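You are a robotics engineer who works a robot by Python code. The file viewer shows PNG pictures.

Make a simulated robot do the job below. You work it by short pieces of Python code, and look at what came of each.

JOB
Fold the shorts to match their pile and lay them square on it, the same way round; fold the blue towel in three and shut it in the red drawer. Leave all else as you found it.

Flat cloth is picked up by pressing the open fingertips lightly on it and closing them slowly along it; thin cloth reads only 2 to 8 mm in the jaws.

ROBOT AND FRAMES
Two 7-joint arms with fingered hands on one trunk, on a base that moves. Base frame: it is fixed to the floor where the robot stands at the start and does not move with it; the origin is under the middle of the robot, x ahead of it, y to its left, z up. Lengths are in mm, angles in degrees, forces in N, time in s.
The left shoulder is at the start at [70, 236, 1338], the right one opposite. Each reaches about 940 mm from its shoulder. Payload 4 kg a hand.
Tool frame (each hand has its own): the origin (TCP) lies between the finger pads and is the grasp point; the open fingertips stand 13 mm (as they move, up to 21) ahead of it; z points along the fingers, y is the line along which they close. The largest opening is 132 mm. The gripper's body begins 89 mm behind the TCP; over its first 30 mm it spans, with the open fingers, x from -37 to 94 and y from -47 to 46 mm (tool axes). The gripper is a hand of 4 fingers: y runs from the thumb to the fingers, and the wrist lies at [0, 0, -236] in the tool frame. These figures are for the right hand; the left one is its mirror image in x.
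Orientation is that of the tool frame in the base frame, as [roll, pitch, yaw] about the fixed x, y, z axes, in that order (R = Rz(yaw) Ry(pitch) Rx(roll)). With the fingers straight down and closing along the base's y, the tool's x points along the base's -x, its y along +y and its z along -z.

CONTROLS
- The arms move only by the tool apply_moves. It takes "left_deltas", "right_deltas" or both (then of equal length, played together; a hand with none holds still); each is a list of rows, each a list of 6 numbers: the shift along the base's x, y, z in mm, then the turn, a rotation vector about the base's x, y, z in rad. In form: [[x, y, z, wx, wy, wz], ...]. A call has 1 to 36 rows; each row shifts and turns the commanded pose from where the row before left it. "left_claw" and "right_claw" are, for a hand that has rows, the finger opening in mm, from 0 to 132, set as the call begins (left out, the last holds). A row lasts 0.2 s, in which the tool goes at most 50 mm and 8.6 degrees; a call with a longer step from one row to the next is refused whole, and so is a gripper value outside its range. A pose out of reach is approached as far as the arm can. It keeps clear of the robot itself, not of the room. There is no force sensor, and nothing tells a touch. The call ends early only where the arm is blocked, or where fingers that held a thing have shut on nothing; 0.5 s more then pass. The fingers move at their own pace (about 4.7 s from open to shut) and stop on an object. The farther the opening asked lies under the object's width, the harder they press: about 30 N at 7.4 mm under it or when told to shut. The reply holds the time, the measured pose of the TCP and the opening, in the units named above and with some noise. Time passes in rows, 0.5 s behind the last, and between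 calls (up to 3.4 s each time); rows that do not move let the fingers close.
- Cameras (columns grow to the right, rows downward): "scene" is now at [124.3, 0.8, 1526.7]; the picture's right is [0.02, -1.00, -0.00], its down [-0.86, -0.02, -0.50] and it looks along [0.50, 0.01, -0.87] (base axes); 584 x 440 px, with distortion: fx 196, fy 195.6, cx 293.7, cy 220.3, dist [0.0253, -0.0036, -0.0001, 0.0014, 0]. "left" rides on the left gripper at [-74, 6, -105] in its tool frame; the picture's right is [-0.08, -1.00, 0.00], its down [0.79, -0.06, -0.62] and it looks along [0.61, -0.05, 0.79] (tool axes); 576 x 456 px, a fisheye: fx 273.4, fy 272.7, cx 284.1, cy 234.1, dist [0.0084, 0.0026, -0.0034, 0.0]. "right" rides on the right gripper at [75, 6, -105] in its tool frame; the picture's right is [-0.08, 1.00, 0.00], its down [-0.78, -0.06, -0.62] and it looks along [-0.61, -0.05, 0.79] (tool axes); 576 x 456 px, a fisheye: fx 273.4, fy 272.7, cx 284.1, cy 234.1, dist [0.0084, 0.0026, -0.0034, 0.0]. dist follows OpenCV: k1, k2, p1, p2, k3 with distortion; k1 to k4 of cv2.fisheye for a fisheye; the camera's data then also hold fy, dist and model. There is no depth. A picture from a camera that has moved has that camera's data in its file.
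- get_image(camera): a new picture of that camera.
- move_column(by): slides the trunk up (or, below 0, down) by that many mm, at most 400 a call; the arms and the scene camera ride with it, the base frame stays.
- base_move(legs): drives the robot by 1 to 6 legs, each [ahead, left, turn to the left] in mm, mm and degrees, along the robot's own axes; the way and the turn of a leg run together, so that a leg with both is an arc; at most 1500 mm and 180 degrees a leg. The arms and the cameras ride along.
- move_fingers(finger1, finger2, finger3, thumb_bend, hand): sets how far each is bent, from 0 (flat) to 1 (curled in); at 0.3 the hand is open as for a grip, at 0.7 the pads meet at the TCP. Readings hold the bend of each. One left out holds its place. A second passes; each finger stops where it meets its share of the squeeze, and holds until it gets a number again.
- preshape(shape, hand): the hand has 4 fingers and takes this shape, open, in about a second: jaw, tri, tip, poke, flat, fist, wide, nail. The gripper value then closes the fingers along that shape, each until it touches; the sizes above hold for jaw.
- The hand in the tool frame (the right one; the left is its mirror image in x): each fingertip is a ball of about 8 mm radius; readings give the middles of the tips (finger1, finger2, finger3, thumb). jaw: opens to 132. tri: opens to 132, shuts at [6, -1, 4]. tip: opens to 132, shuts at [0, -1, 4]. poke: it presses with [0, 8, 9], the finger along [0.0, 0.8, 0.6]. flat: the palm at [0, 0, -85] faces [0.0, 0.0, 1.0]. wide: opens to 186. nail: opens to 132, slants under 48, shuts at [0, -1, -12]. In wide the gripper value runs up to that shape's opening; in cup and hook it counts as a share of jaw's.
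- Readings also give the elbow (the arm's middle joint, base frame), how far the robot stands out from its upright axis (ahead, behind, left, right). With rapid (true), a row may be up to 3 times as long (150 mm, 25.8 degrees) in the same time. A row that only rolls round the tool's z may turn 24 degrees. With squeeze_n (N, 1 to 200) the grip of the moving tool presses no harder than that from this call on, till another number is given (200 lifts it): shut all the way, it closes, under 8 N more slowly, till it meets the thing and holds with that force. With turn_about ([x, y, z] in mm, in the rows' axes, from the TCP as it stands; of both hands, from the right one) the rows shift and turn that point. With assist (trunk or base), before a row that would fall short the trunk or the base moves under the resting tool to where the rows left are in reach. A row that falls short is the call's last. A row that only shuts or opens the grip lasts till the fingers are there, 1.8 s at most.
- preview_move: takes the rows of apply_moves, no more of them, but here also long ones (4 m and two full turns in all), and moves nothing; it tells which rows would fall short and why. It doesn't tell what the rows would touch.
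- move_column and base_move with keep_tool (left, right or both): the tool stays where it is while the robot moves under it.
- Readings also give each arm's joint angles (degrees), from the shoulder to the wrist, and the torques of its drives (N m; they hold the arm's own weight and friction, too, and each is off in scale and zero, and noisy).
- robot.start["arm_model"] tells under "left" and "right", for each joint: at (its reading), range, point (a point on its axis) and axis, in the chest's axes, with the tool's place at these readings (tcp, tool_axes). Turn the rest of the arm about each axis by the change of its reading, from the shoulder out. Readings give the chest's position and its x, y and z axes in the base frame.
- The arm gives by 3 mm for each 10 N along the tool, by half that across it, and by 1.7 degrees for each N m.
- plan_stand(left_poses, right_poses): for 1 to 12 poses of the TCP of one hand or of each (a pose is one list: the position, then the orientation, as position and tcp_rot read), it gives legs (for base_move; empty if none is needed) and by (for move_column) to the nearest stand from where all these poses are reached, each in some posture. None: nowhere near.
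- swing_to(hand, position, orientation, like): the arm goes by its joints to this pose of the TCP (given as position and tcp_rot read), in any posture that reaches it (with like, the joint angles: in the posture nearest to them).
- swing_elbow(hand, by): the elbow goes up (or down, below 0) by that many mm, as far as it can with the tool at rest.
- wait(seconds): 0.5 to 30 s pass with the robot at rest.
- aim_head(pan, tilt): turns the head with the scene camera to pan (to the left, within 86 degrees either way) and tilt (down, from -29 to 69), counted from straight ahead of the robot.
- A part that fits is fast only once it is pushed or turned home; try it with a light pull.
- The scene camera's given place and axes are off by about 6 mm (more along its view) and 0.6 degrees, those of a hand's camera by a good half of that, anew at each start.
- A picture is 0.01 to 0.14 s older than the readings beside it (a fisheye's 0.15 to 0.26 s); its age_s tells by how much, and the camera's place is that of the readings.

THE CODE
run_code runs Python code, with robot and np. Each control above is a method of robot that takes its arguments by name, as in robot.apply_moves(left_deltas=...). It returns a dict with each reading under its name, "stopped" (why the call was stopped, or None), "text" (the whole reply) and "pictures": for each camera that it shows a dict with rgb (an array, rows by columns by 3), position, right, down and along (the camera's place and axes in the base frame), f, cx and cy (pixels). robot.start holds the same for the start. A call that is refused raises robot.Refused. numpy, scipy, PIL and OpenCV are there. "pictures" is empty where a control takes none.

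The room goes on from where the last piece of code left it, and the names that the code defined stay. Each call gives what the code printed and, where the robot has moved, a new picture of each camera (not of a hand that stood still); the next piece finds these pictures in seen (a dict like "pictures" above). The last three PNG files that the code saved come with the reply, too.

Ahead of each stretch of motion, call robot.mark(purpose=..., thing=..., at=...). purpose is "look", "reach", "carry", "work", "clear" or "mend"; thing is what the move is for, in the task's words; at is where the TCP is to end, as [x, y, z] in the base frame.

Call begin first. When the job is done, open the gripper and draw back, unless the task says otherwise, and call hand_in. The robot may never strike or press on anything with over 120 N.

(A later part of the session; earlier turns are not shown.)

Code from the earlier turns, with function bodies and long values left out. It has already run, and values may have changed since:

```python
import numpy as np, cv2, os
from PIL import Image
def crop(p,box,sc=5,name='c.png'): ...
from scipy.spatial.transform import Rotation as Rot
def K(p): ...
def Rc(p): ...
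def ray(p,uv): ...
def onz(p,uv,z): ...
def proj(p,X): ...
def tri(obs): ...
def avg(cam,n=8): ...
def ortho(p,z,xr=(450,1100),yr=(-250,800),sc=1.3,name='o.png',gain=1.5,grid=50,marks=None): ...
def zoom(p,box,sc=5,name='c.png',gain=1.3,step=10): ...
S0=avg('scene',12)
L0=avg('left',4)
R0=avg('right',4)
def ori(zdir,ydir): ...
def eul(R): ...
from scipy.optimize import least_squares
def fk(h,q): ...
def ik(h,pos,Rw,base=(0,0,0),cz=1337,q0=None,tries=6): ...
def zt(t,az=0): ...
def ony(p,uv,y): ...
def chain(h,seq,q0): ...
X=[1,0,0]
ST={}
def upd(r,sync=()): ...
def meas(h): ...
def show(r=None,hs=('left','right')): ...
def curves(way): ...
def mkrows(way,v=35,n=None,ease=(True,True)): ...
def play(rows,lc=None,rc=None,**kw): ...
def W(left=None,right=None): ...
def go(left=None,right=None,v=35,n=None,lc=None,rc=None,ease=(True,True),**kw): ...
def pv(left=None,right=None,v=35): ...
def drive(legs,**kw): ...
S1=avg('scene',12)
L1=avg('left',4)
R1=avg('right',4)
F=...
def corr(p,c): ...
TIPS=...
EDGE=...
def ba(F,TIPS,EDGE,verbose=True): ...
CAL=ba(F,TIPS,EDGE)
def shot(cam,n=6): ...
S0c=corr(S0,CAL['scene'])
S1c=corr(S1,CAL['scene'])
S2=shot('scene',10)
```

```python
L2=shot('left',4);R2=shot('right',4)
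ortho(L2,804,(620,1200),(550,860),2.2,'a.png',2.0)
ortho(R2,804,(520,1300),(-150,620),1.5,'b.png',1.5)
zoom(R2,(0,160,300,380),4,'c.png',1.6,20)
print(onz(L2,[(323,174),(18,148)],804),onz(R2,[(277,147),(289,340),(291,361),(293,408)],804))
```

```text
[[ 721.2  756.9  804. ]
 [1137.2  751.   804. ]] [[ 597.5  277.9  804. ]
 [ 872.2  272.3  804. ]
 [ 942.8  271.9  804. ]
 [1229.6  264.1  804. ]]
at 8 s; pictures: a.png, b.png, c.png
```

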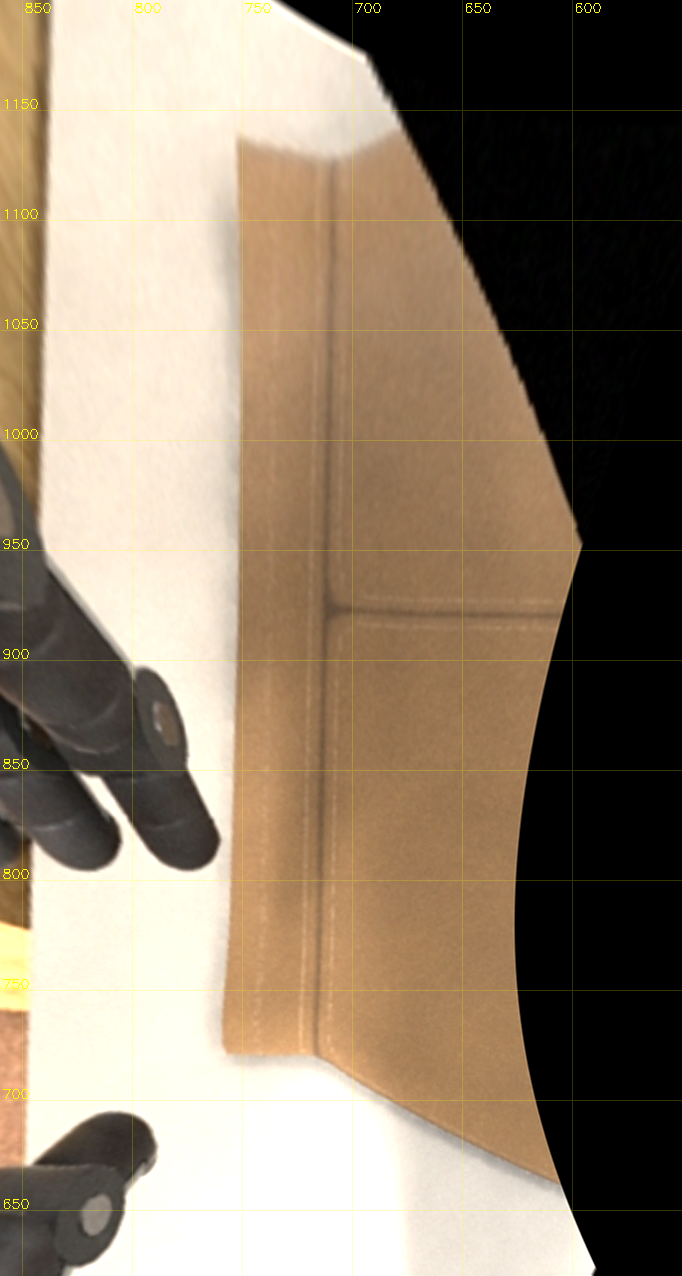

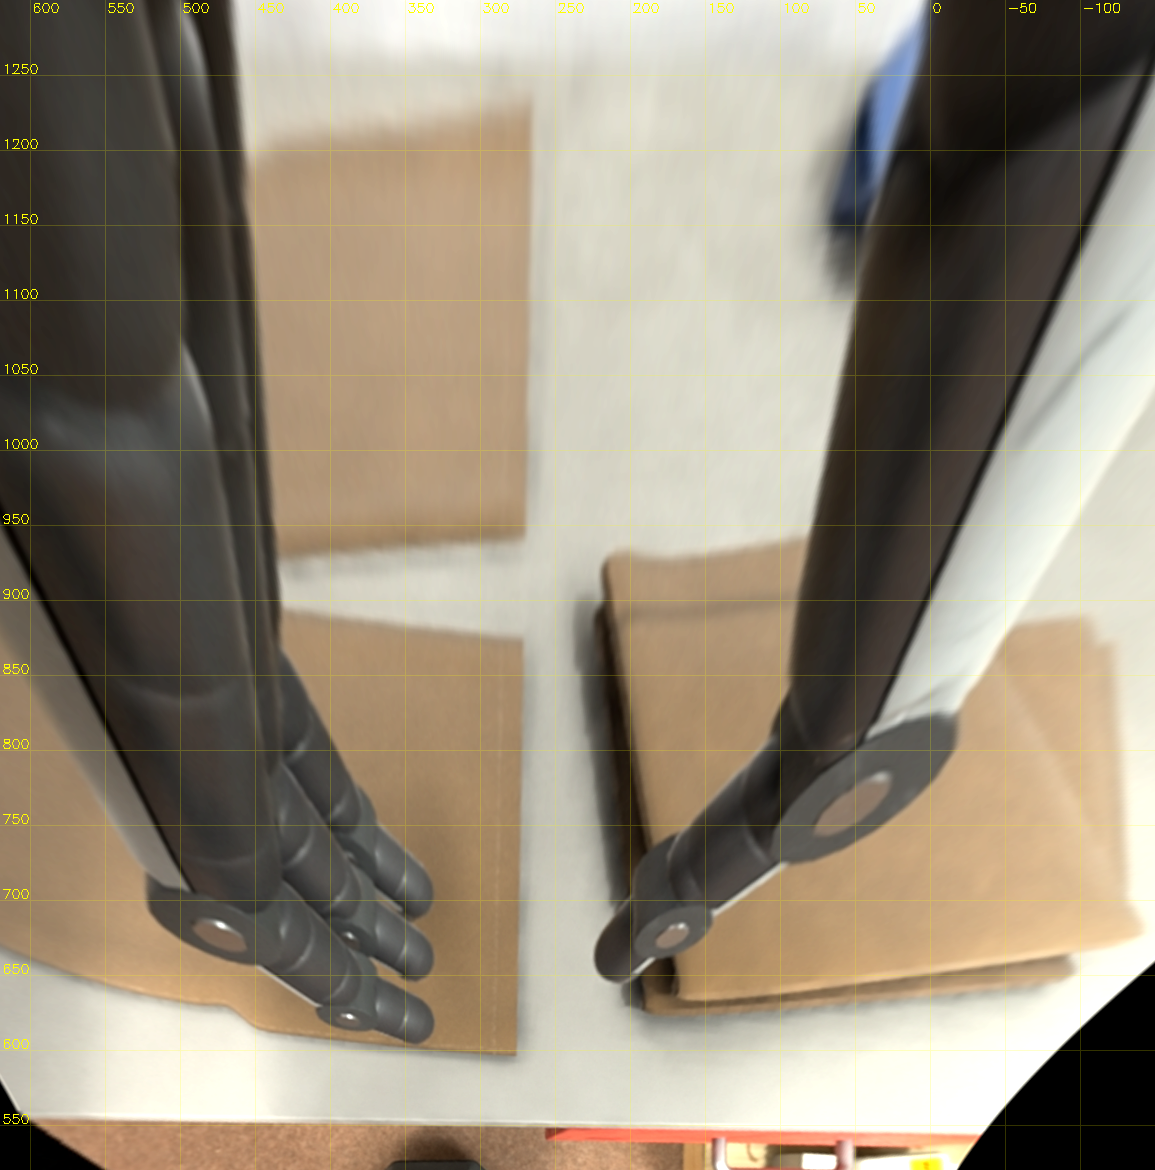

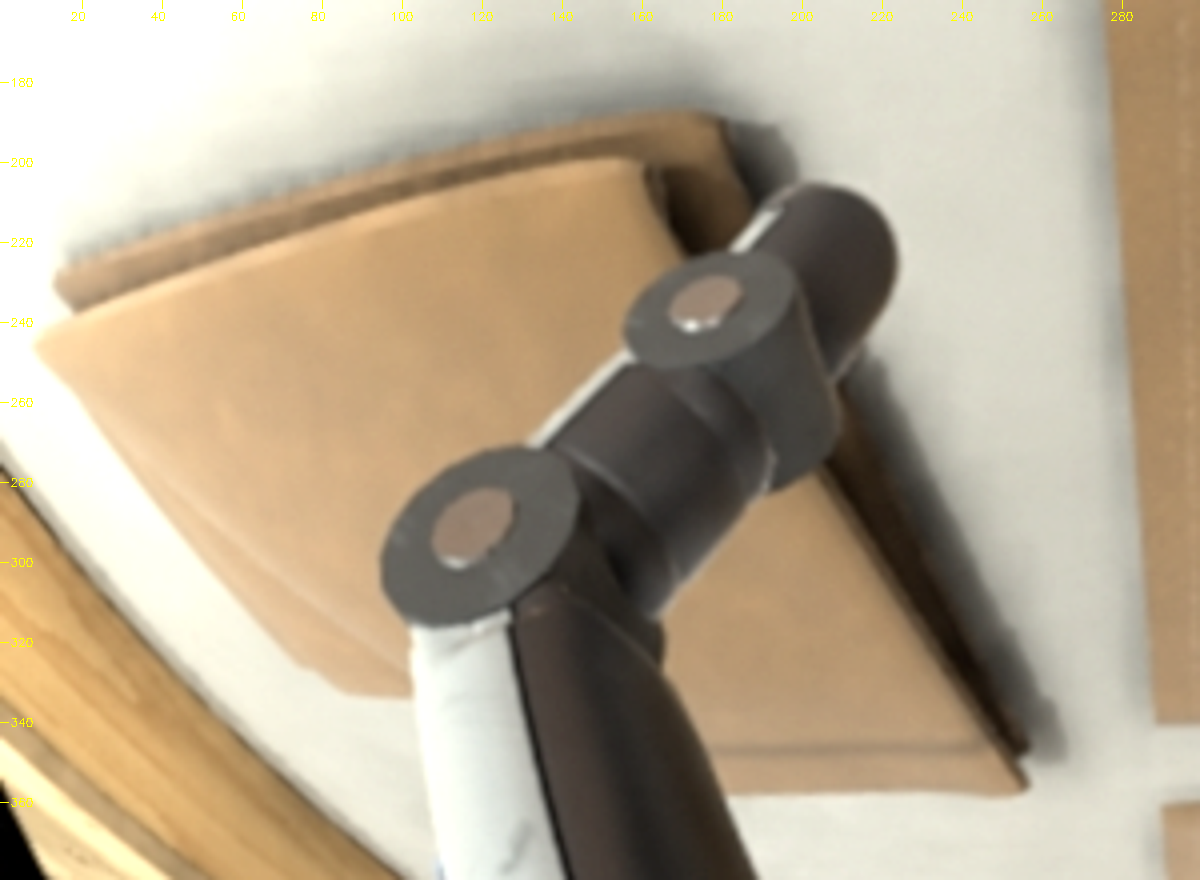

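```python
def basepose(): return tuple(ST['robot x, y, heading'])
def fkw(h,q):
    p,R,pts=fk(h,q);A_=np.array(ST['chest axes']).T;c=np.array(ST['chest position'])
    return A_@p+c,A_@R,[A_@x+c for x in pts]
for q0 in [[-10,20,-30,120,20,-100,0],[-15,5,0,120,-15,-105,0]]:
    e,q1,el=ik('right',[604,302,880],ori(zt(8),X),basepose(),1338,q0=q0,tries=1);print(e,q1,el)
    qa=np.array(ST['right_joint angles'])
    for t in np.linspace(0,1,7):
        p,R,pts=fkw('right',qa+(q1-qa)*t);print(p.round(),R[:,2].round(2).tolist(),pts[3].round())
```

```text
0.0 [ -13.   21.  -30.  133.   24. -106.   13.] [ 286.  118. 1011.]
[597. 284. 903.] [0.0, -0.0, -1.0] [ 604.   17. 1305.]
[604. 443. 914.] [0.15, 0.39, -0.91] [ 600.   36. 1231.]
[631. 544. 971.] [0.34, 0.61, -0.71] [ 572.   55. 1158.]
[ 682.  559. 1018.] [0.56, 0.58, -0.59] [ 523.   73. 1094.]
[ 721.  496. 1010.] [0.67, 0.36, -0.65] [ 456.   90. 1045.]
[700. 396. 949.] [0.52, 0.11, -0.85] [ 374.  106. 1016.]
[601. 304. 877.] [0.13, -0.0, -0.99] [ 284.  120. 1011.]
0.0 [ -20.    3.  -12.  133.  -12. -106.   23.] [ 241.  219. 1002.]
[597. 284. 903.] [0.0, -0.0, -1.0] [ 604.   17. 1305.]
[598. 451. 918.] [0.14, 0.37, -0.92] [ 607.   52. 1223.]
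[611. 569. 984.] [0.29, 0.63, -0.72] [ 580.   87. 1141.]
[ 660.  601. 1049.] [0.5, 0.66, -0.56] [ 523.  122. 1068.]
[ 715.  543. 1050.] [0.65, 0.46, -0.6] [ 441.  155. 1016.]
[711. 427. 976.] [0.55, 0.18, -0.82] [344. 187. 993.]
[601. 305. 877.] [0.13, -0.01, -0.99] [ 241.  218. 1002.]
at 8 s; pictures: none, as the robot has not moved
```

```python
def swing(h,pos,R,like=None):
    a=dict(hand=h,position=[float(x) for x in pos],orientation=eul(R))
    if like is not None: a['like']=[float(x) for x in like]
    r=upd(robot.swing_to(**a),(h,)); return r
robot.mark(purpose='reach',thing='shorts',at=[604,302,875])
try:
    r=swing('right',[604,302,875],ori(zt(6),X),[-13,21,-30,133,24,-106,13]);show()
except robot.Refused as e: print(e)
```

```text
t 11.9 stopped None base [259.0, 463.0, 0.2] chest 1337.7
left [736.  744.9 905.5] cmd [736.5 745.  905.2] z [0.17, 0.0, -0.98] y [0.98, 0.0, 0.17] open 55.7 q [2.0, -5.0, 12.0, 118.0, -11.0, -109.0, -3.0] tips [[-23.0, 36.0, 5.0], [-0.0, 36.0, 4.0], [24.0, 36.0, 5.0], [0.0, -38.0, 3.0]]
right [603.7 302.5 875.2] cmd [603.7 302.5 875.2] z [0.11, 0.0, -0.99] y [0.99, -0.0, 0.11] open 55.9 q [-13.0, 19.0, -28.0, 132.0, 23.0, -107.0, 11.0] tips [[22.0, 36.0, 5.0], [-0.0, 36.0, 6.0], [-24.0, 36.0, 4.0], [-0.0, -38.0, 4.0]]
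at 12 s; pictures: scene, right
```

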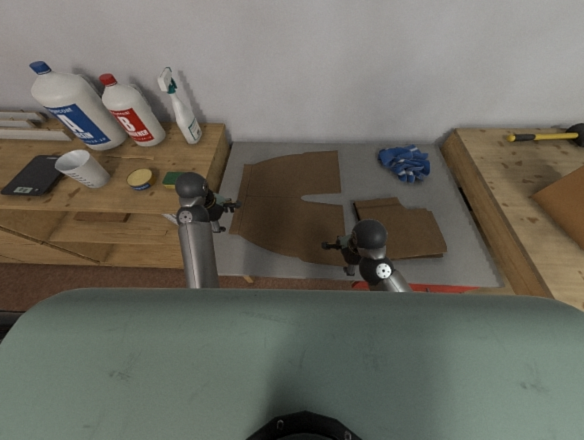

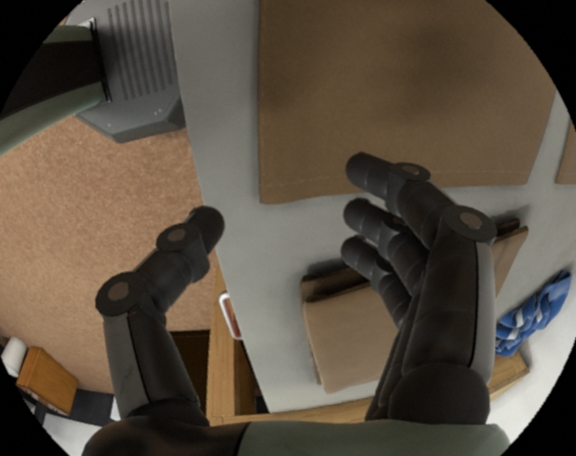

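```python
R3=shot('right',4);print(onz(R3,[(261,203),(528,184)],804))
DN=ori(zt(0),X)
robot.mark(purpose='reach',thing='shorts',at=[728,735,811])
tq0={h:ST[h+'_joint torques'] for h in('left','right')}
r=go(left=[([729,736,840],DN),([728,735,811],DN)],right=[([604,300,835],DN),([604,300,811],DN)],v=22)
show();print(tq0,ST['left_joint torques'],ST['right_joint torques'],ST['left_bend'],ST['right_bend'])
```

```text
[[592.9 274.5 804. ]
 [878.5 272.3 804. ]]
t 13.6 stopped None base [259.0, 463.0, 0.2] chest 1338.2
left [728.6 735.3 817.7] cmd [728. 735. 811.] z [0.02, -0.01, -1.0] y [1.0, -0.0, 0.02] open 55.8 q [3.0, -2.0, 9.0, 102.0, -10.0, -104.0, 0.0] tips [[-23.0, 35.0, 5.0], [0.0, 36.0, 5.0], [24.0, 36.0, 5.0], [0.0, -38.0, 3.0]]
right [604.  300.3 814.1] cmd [604. 300. 811.] z [0.01, -0.0, -1.0] y [1.0, 0.0, 0.01] open 55.9 q [-13.0, 13.0, -25.0, 120.0, 24.0, -104.0, 4.0] tips [[23.0, 35.0, 5.0], [-0.0, 36.0, 6.0], [-24.0, 36.0, 4.0], [-0.0, -38.0, 4.0]]
{'left': [9.06, 1.18, -0.65, 7.46, 0.0, 0.22, -0.04], 'right': [7.02, 0.28, 1.96, 9.7, -0.12, 0.11, -0.03]} [3.56, 0.1, 0.24, 2.71, -0.12, -0.33, -0.11] [3.22, 0.26, 1.25, 5.57, -0.01, 0.05, -0.01] [0.54, 0.54, 0.53, 0.53] [0.53, 0.53, 0.53, 0.53]
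at 14 s; pictures: scene, right, left
```

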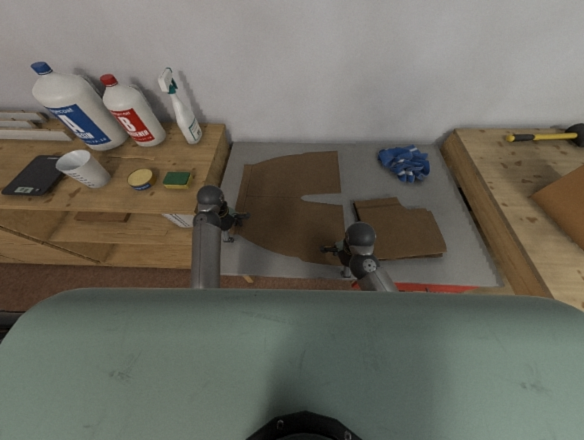

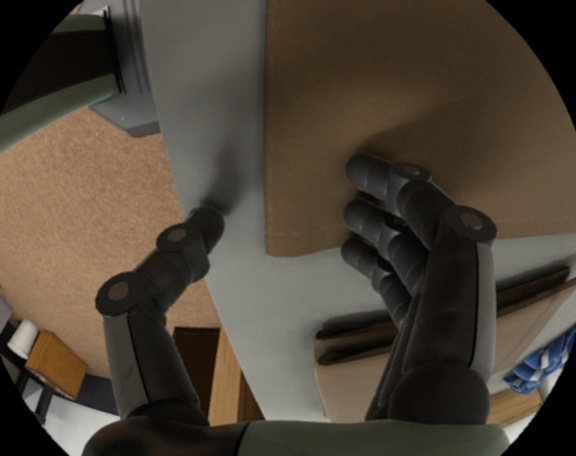

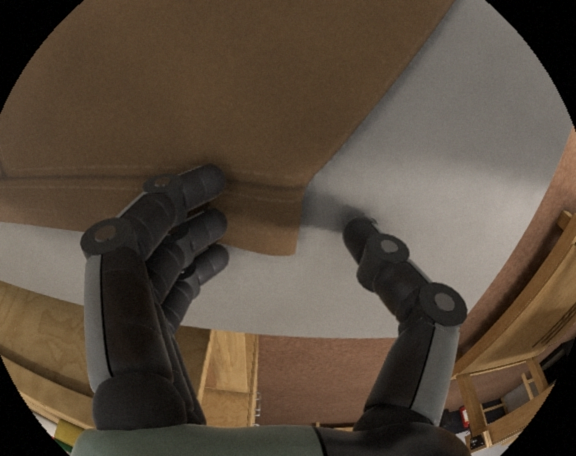

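```python
robot.mark(purpose='reach',thing='shorts',at=[728,735,814])
z6=[0]*6
r=play({'left':[[0,0,2.5,0,0,0]]+[z6]*9,'right':[z6]*10},lc=0,rc=0,squeeze_n=25)
show();print(ST['left_bend'],ST['right_bend'])
def both(name='a.png',gain=1.7,box=(144,100,444,340),sc=3):
    ims=[]
    for c in('left','right'):
        p=shot(c,3);ims.append(np.array(Image.fromarray(np.clip(p['rgb']*gain,0,255).astype(np.uint8)).crop(box).resize(((box[2]-box[0])*sc,(box[3]-box[1])*sc),Image.BICUBIC)))
    Image.fromarray(np.hstack(ims)).save(name)
both()
```

```text
t 16.2 stopped None base [259.0, 463.0, 0.2] chest 1337.9
left [730.6 734.8 818.5] cmd [728.  735.  813.5] z [0.01, -0.01, -1.0] y [1.0, -0.0, 0.01] open 2.0 q [3.0, -3.0, 9.0, 103.0, -10.0, -104.0, 0.0] tips [[-22.0, 17.0, 5.0], [-0.0, 17.0, 5.0], [24.0, 3.0, 6.0], [0.0, -9.0, 4.0]]
right [606.3 300.5 815. ] cmd [604. 300. 811.] z [0.01, -0.0, -1.0] y [1.0, 0.0, 0.01] open 6.0 q [-13.0, 13.0, -25.0, 121.0, 24.0, -104.0, 4.0] tips [[23.0, 14.0, 6.0], [-1.0, 15.0, 6.0], [-23.0, 15.0, 5.0], [-0.0, -10.0, 4.0]]
[0.65, 0.64, 0.72, 0.7] [0.66, 0.66, 0.66, 0.7]
at 17 s; pictures: scene, right, left, a.png
```

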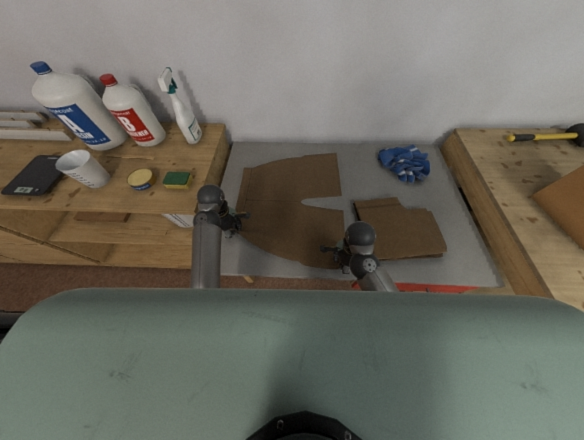

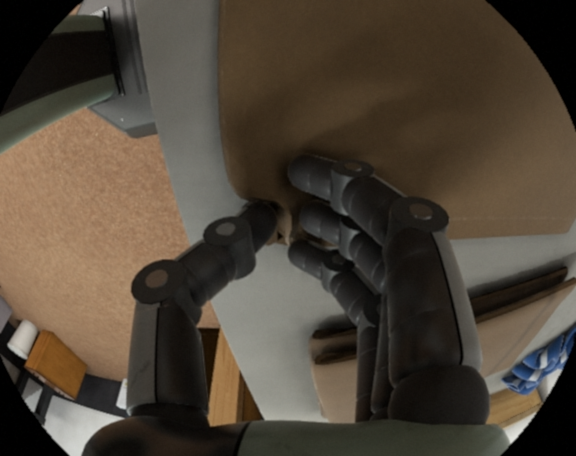

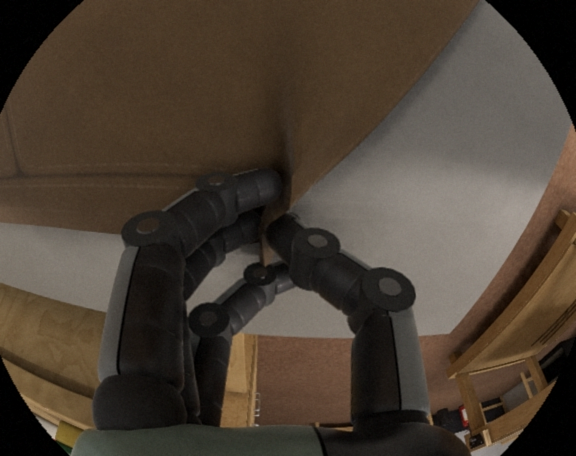

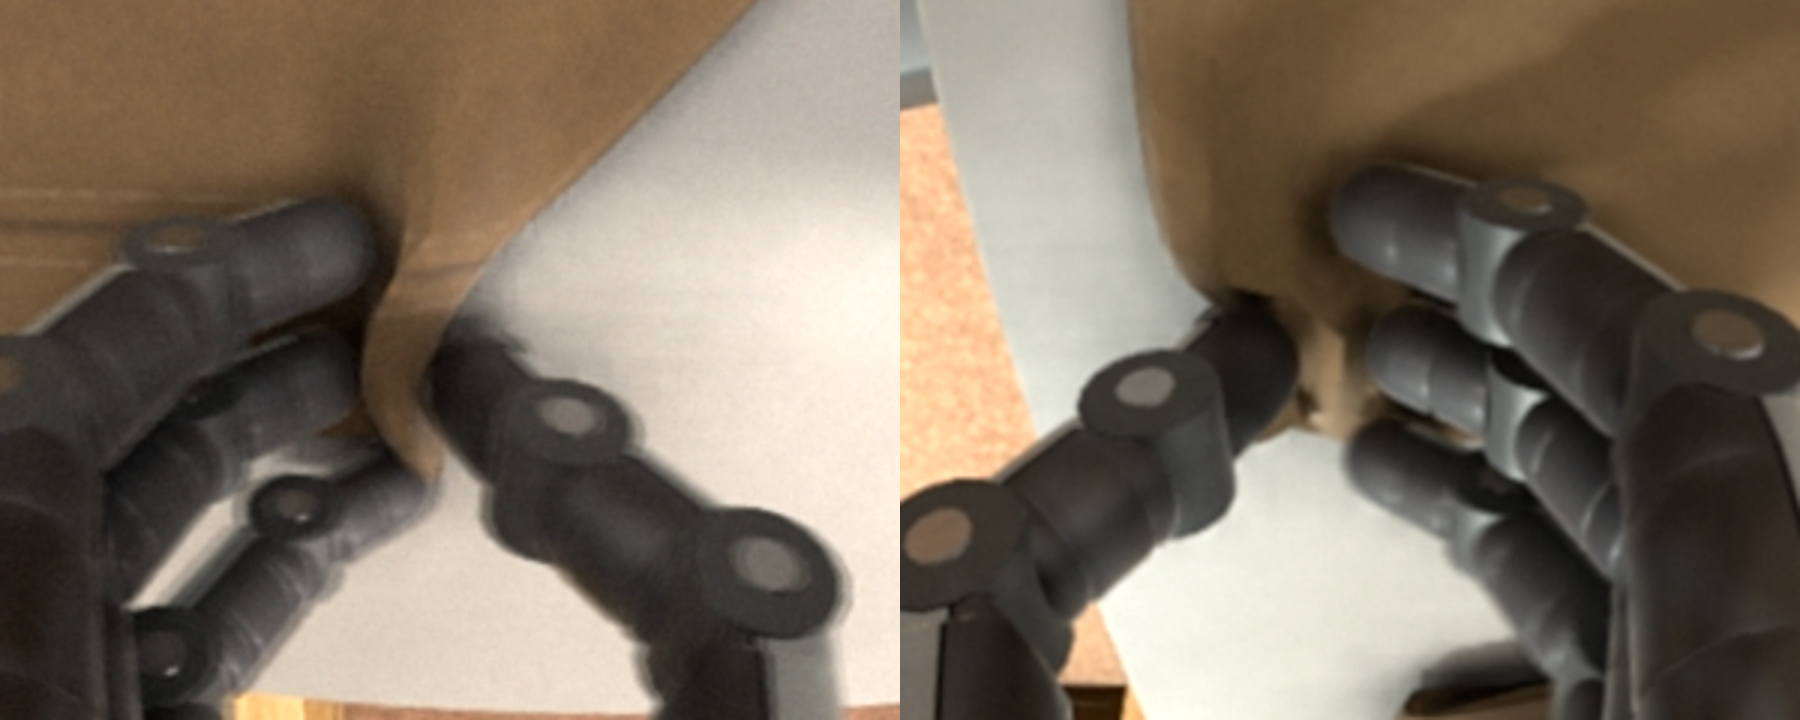

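```python
S3=shot('scene',8);ortho(S3,802,(520,1300),(200,860),1.5,'a.png',1.8)
robot.mark(purpose='work',thing='shorts',at=[790,735,925])
r=go(left=[([732,735,835],ori(zt(2),X)),([750,735,875],ori(zt(8),X))],right=[([610,300,845],ori(zt(3),X)),([650,300,915],ori(zt(14),X))],v=20)
show();both('b.png')
```

```text
t 19.3 stopped None base [259.0, 463.0, 0.2] chest 1337.7
left [750.  734.4 875.8] cmd [750. 735. 875.] z [0.14, 0.0, -0.99] y [0.99, -0.0, 0.14] open 0.0 q [4.0, -4.0, 9.0, 111.0, -10.0, -106.0, -0.0] tips [[-23.0, 7.0, 3.0], [0.0, 19.0, 6.0], [24.0, -12.0, -2.0], [0.0, 1.0, -1.0]]
right [650.2 300.4 914.8] cmd [650. 300. 915.] z [0.24, -0.0, -0.97] y [0.97, 0.0, 0.24] open 0.0 q [-7.0, 20.0, -28.0, 134.0, 22.0, -107.0, 13.0] tips [[23.0, -2.0, 2.0], [0.0, 17.0, 7.0], [-23.0, -8.0, -1.0], [-0.0, 2.0, -1.0]]
at 20 s; pictures: scene, right, left, a.png, b.png
```

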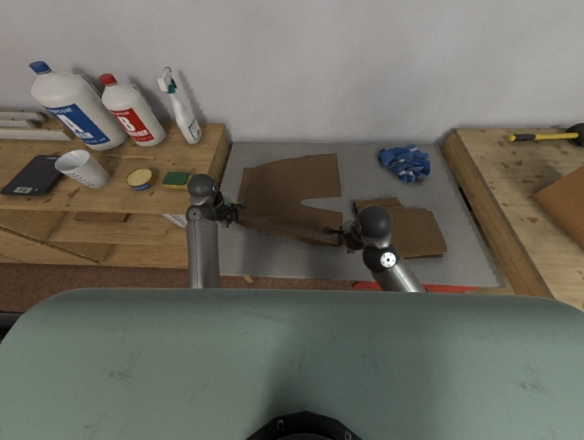

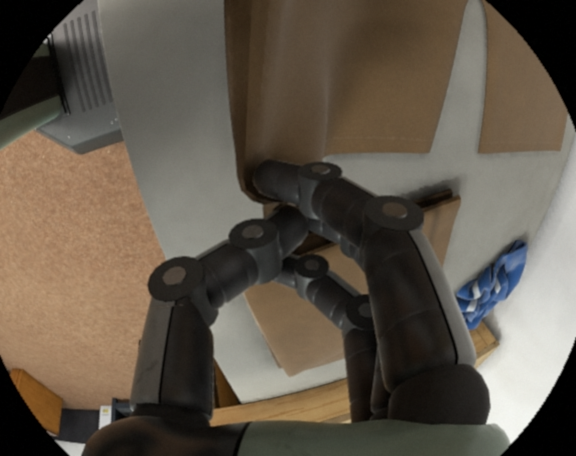

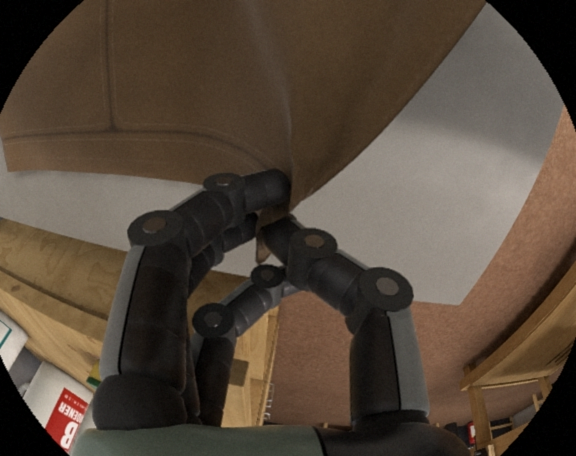

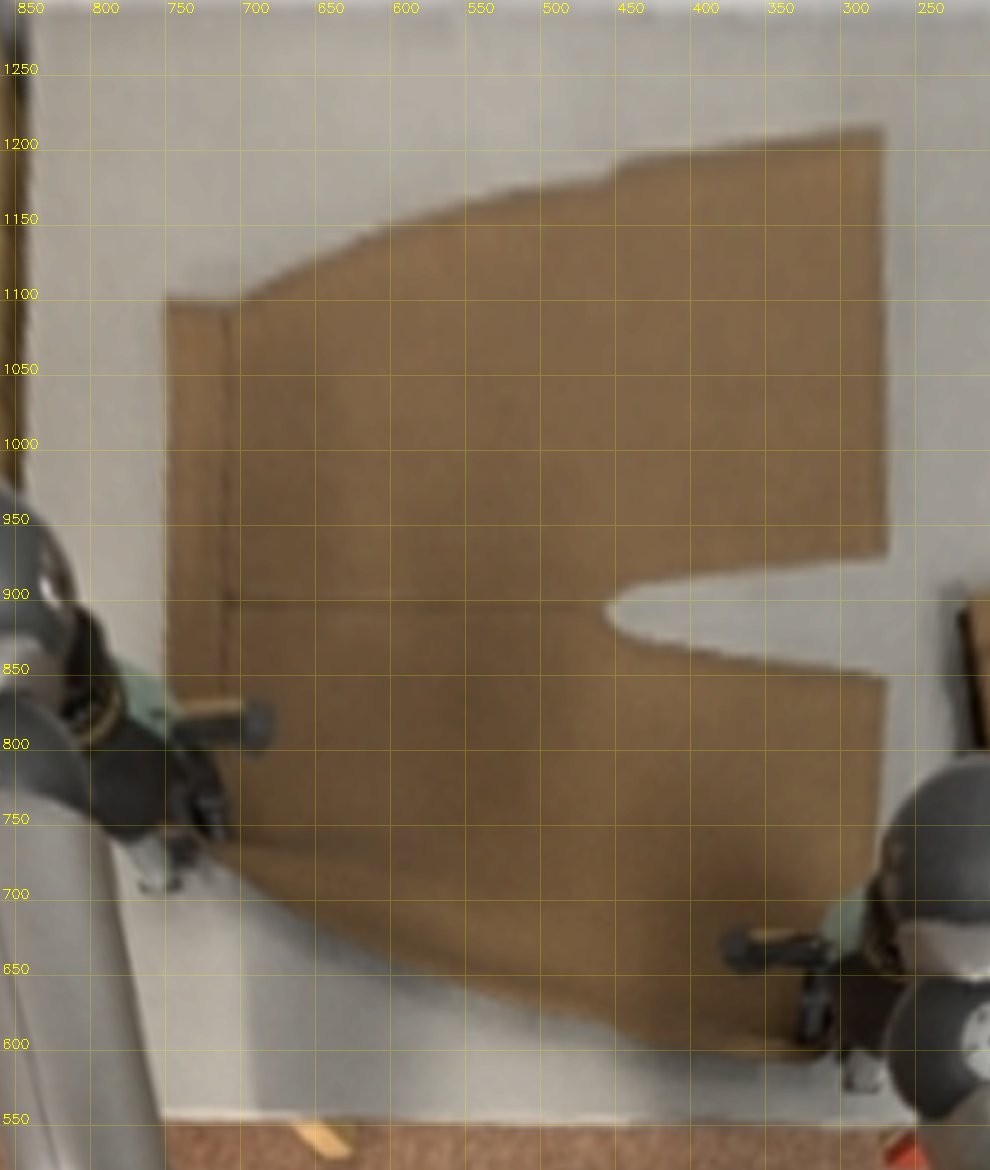

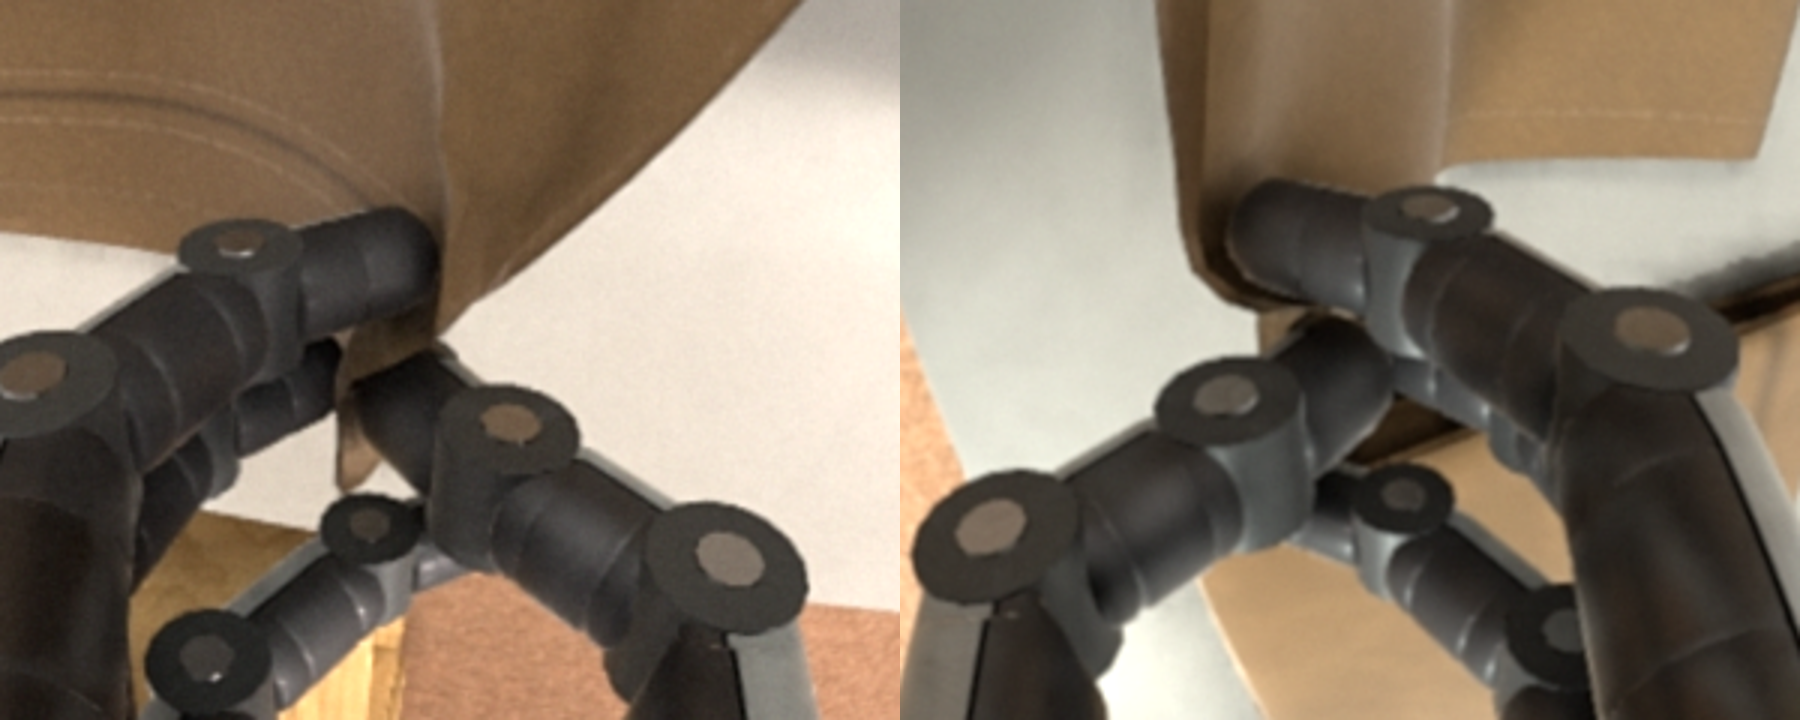

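```python
robot.mark(purpose='work',thing='shorts',at=[1010,733,925])
r=go(left=[([768,734,902],ori(zt(13),X)),([790,733,925],ori(zt(18),X))],right=[([710,299,990],ori(zt(26),X)),([785,298,1045],ori(zt(38),X))],v=35,ease=(True,False))
show()
if not r['stopped']:
    r=drive([[220,0,0]]);show()
S4=shot('scene',6);ortho(S4,802,(520,1300),(100,860),1.4,'a.png',1.8)
```

```text
t 21.5 stopped None base [259.0, 463.0, 0.2] chest 1337.8
left [791.  732.5 925.9] cmd [790. 733. 925.] z [0.31, 0.0, -0.95] y [0.95, 0.0, 0.31] open 0.0 q [6.0, -4.0, 9.0, 115.0, -10.0, -103.0, -1.0] tips [[-23.0, 7.0, 3.0], [0.0, 19.0, 6.0], [24.0, -12.0, -2.0], [-0.0, 2.0, -0.0]]
right [ 785.8  298.1 1044.8] cmd [ 785.  298. 1045.] z [0.61, -0.0, -0.79] y [0.79, -0.0, 0.61] open 0.0 q [10.0, 20.0, -26.0, 134.0, 18.0, -101.0, 16.0] tips [[23.0, -4.0, 2.0], [0.0, 18.0, 6.0], [-23.0, -8.0, -1.0], [0.0, 4.0, -2.0]]
t 24.0 stopped None base [486.4, 470.4, 0.1] chest 1337.7
left [1021.1  729.4  925.3] cmd [1021.1  729.4  925.3] z [0.31, -0.0, -0.95] y [0.95, -0.01, 0.31] open 0.0 q [6.0, -4.0, 9.0, 115.0, -10.0, -103.0, -1.0] tips [[-23.0, 7.0, 3.0], [0.0, 19.0, 6.0], [24.0, -12.0, -2.0], [-0.0, 2.0, -0.0]]
right [1012.8  294.8 1044.6] cmd [1012.8  294.8 1044.6] z [0.61, -0.01, -0.79] y [0.79, -0.01, 0.61] open 0.0 q [10.0, 20.0, -26.0, 134.0, 18.0, -101.0, 16.0] tips [[24.0, -4.0, 2.0], [0.0, 18.0, 6.0], [-23.0, -9.0, -1.0], [0.0, 4.0, -2.0]]
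at 24 s; pictures: scene, right, left, a.png
```

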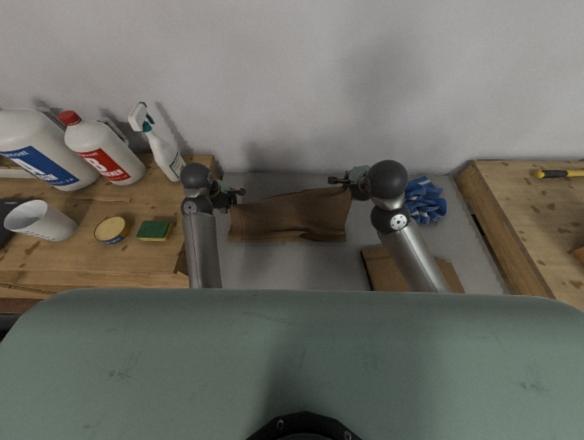

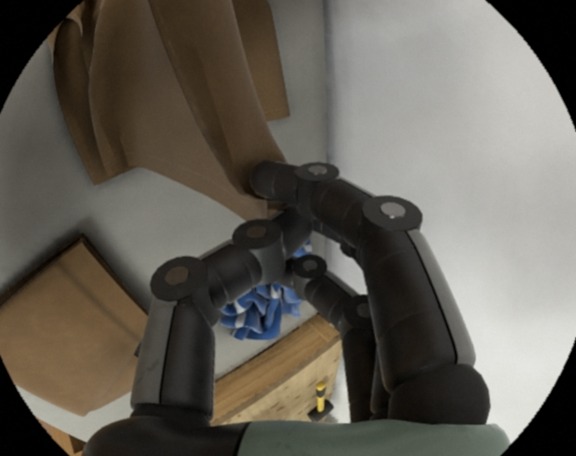

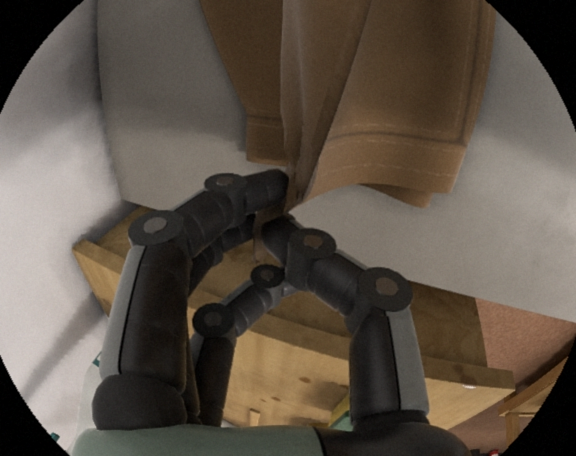

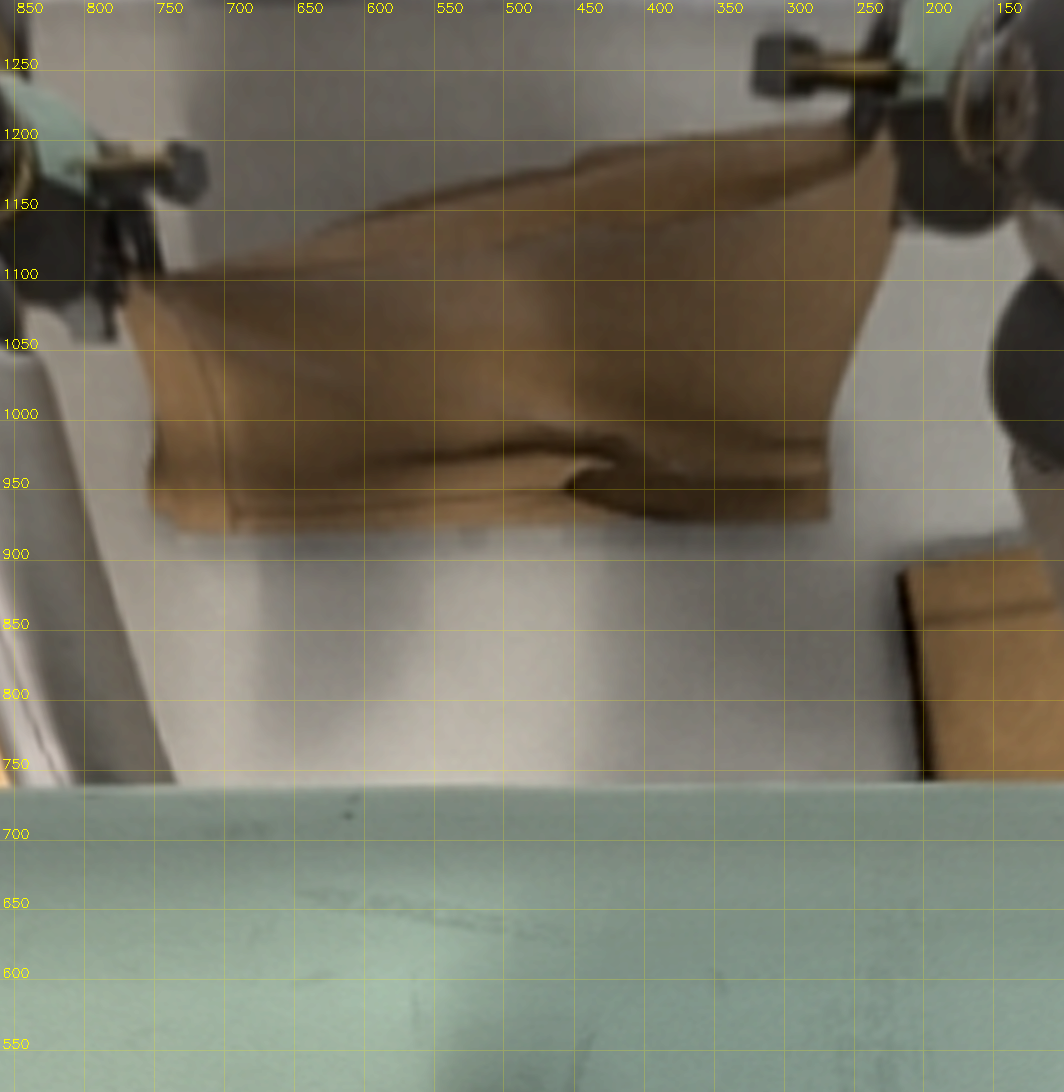

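```python
L4=shot('left',4);R4=shot('right',4)
print('low waist far',onz(L4,[(247,160)],803),'low hem far',onz(R4,[(289,116)],803),'low hem inner',onz(R4,[(95,184)],803),'fold',onz(L4,[(427,207),(451,193)],805))
zoom(L4,(180,0,520,260),4,'a.png',1.9,20);zoom(R4,(30,0,340,250),4,'b.png',1.9,20);zoom(S4,(215,170,375,255),9,'c.png',2.0)
```

```text
low waist far [[1095.4  750.7  803. ]] low hem far [[1205.4  272.9  803. ]] low hem inner [[923.8 272.2 803. ]] fold [[925.5 756.3 805. ]
 [909.1 737.1 805. ]]
at 24 s; pictures: a.png, b.png, c.png
```

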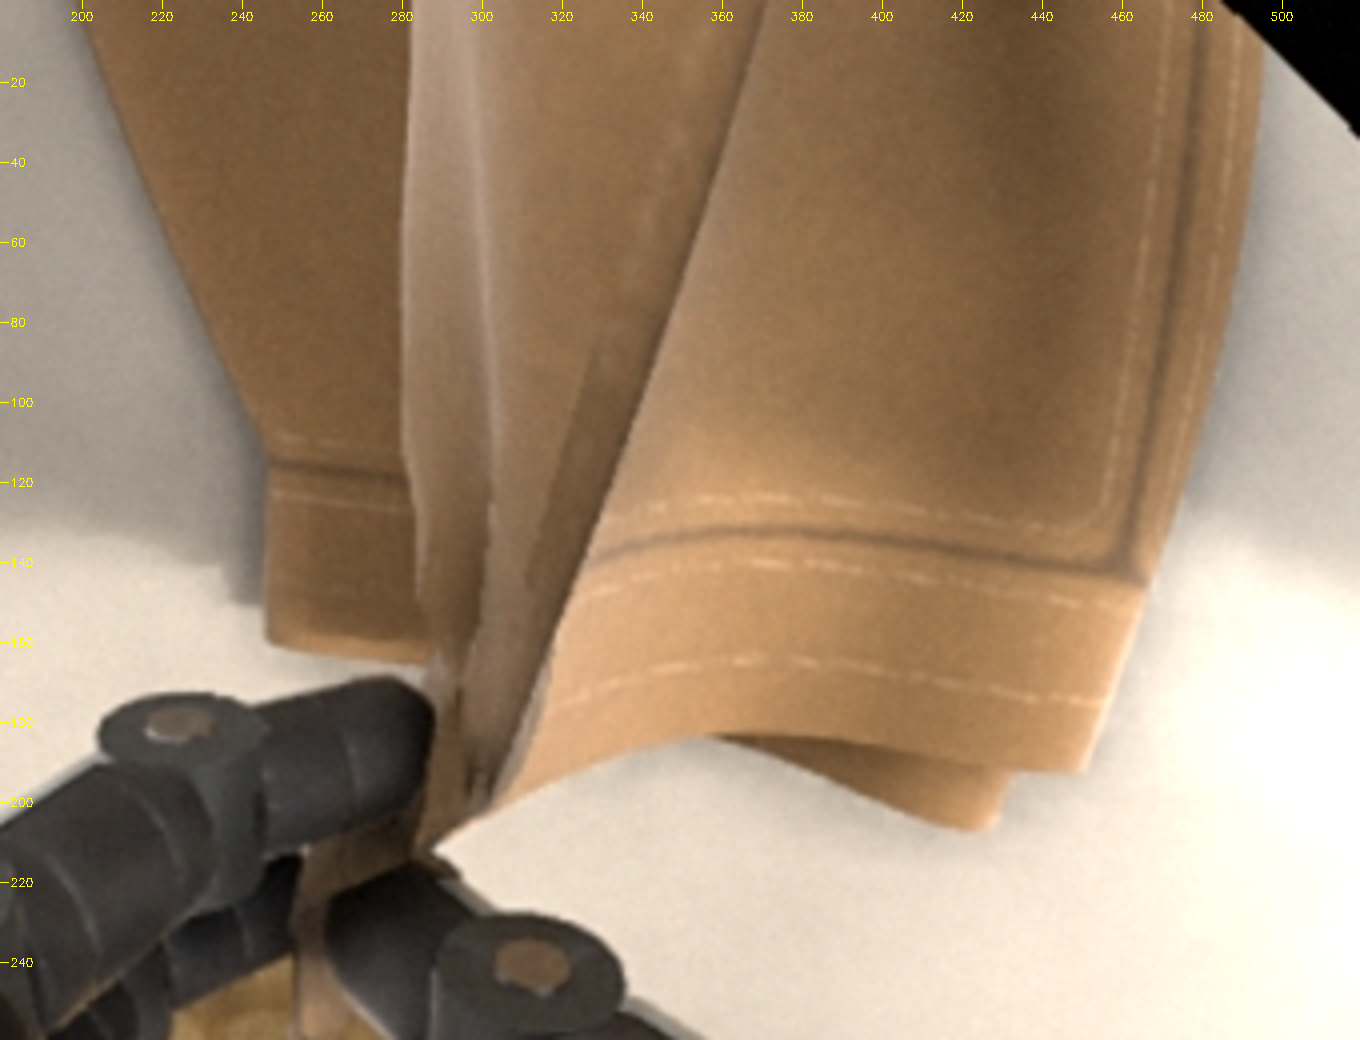

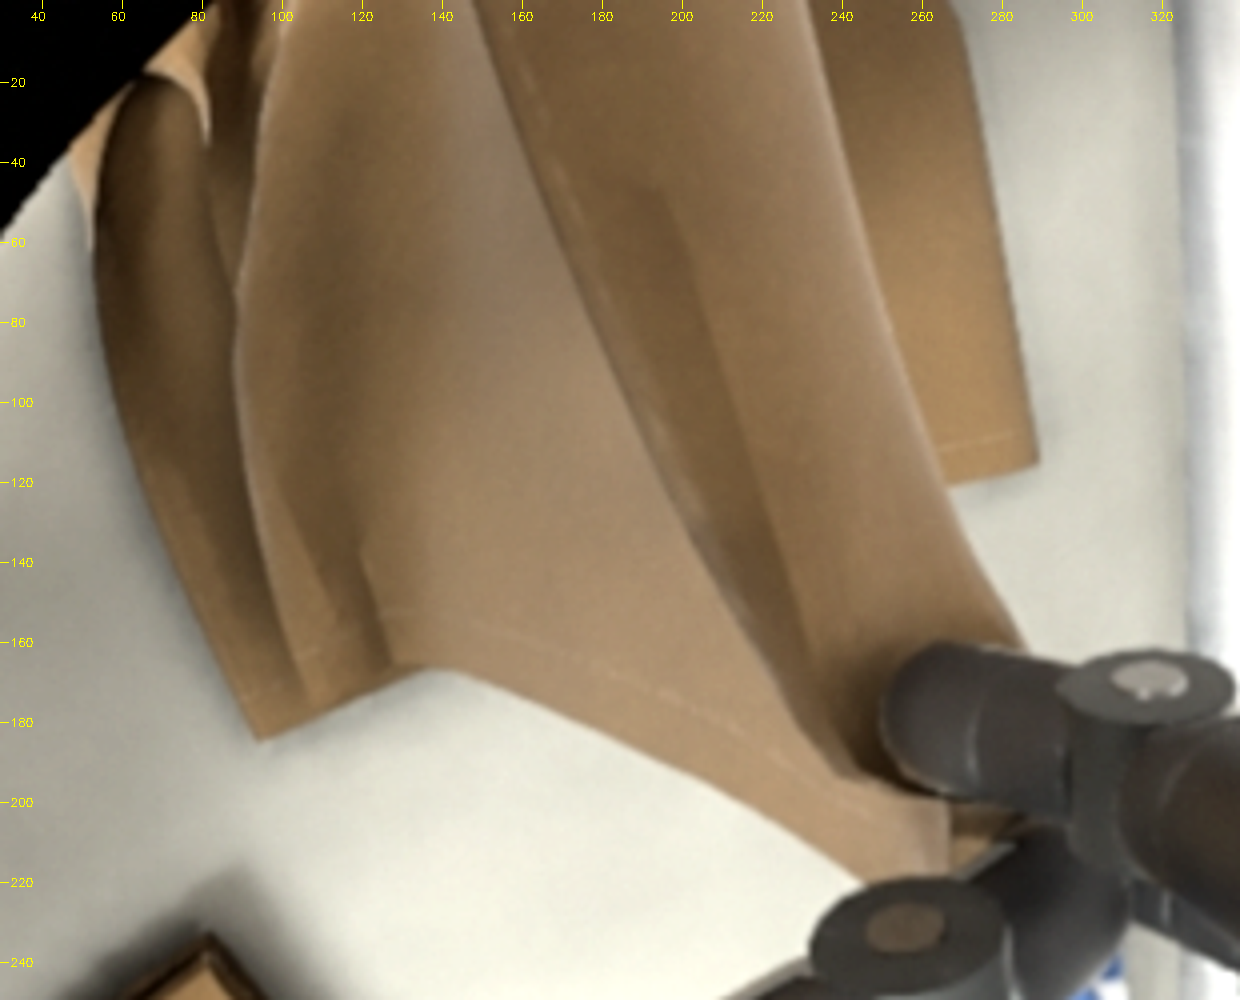

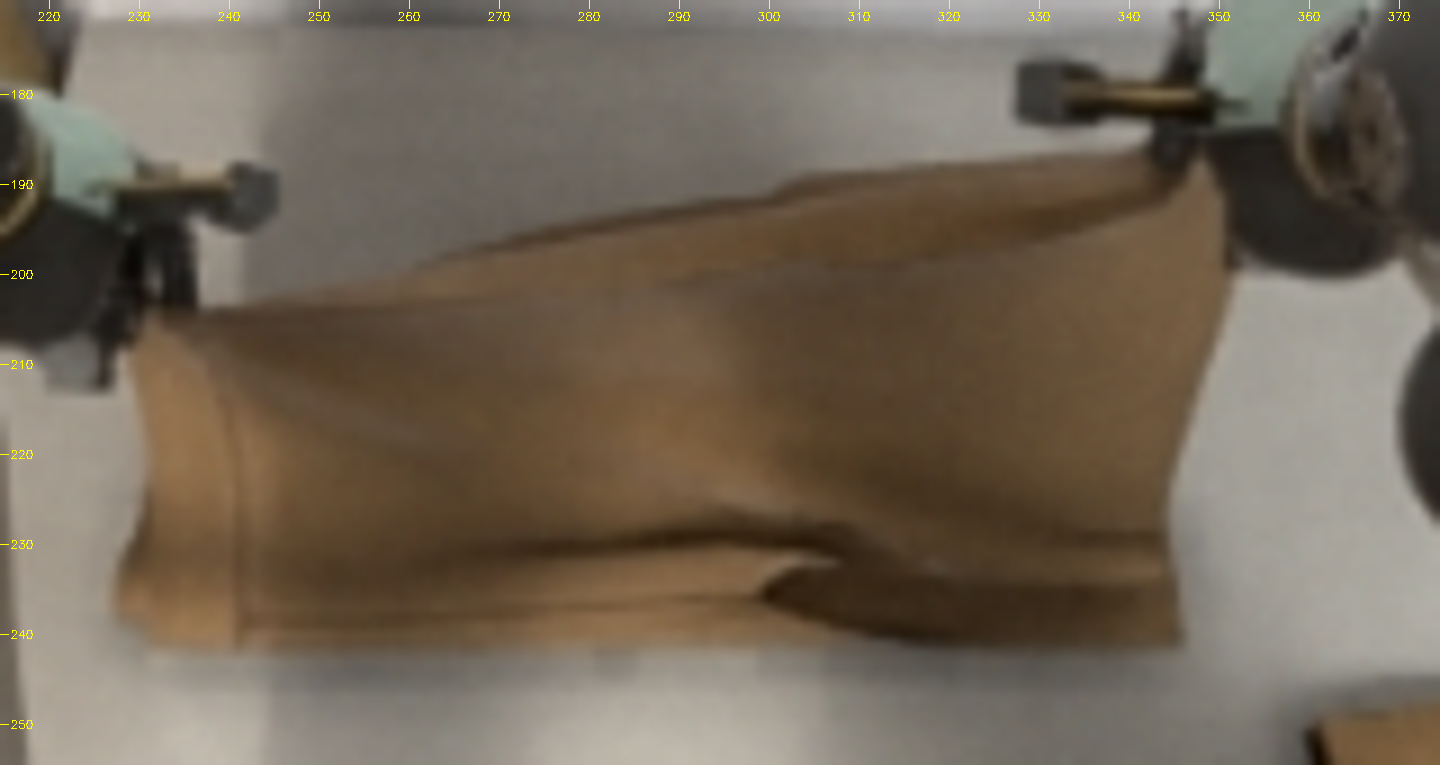

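```python
print('seam/band',*tri([(L4,(461,143.5)),(S4,(241,238.5))]))
print('fold end top',*tri([(L4,(451,192)),(S4,(231,241.3))]))
print('low end',*tri([(L4,(425,206)),(S4,(227.5,239))]))
print('crotch',*tri([(R4,(66,17)),(S4,(299.3,235.7))]))
print('inner hem low',*tri([(R4,(94,184.5)),(S4,(346,241))]))
print('inner hem up',*tri([(R4,(108,176)),(S4,(344.5,233.5))]))
print('hem bend',*tri([(R4,(128,165)),(S4,(344.3,229.7))]))
```

```text
seam/band [923.3 688.4 826. ] [array([ 0.1, -1. ]), array([-0.2,  0. ])]
fold end top [914.6 729.8 817.6] [array([ 0.5, -1.7]), array([-0.4, -0.1])]
low end [928.9 750.8 808.7] [array([ 1.2, -3.3]), array([-0.8, -0.2])]
crotch [941.8 457.3 822.3] [array([-0.3,  0.8]), array([-0.2, -0.1])]
inner hem low [923.9 273.9 816.4] [array([0.8, 1.8]), array([-0.6,  0.1])]
inner hem up [943.5 283.7 843.5] [array([0.9, 2.2]), array([-0.6,  0.1])]
hem bend [967.7 280.2 828.2] [array([1.3, 3.3]), array([-1. ,  0.1])]
at 24 s; pictures: none, as the robot has not moved
```

```python
Lw=[([945,733,962],ori(zt(26),X)),([882,735,962],ori(zt(30),X))]
Rw=[([940,299,1080],ori(zt(48),X)),([876,302,1078],ori(zt(54),X))]
pv(Lw,Rw)
```

```text
6 rows: left hand would fall short: row 6 (row 6: joint 4 at its end (1 is at the shoulder); short by 11.0 mm and 1.0 degrees; the last pose is in reach with the trunk moved by 50.0 mm; with assist the robot looks for a place from which the rows are in reach)
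right hand would fall short: row 3, 4, 5, 6 (row 3: joint 4 at its end (1 is at the shoulder); short by 27.0 mm and 4.0 degrees; the last pose is in reach with the trunk moved by -500.0 mm; with assist the robot looks for a place from which the rows are in reach)
left fingertips at the last pose, as now bent (base frame): [[889.0, 712.0, 963.0], [901.0, 735.0, 966.0], [871.0, 758.0, 958.0], [884.0, 735.0, 963.0]]
right fingertips at the last pose, as now bent (base frame): [[874.0, 325.0, 1074.0], [891.0, 302.0, 1088.0], [870.0, 279.0, 1071.0], [877.0, 302.0, 1083.0]]
at 24 s; pictures: scene
```

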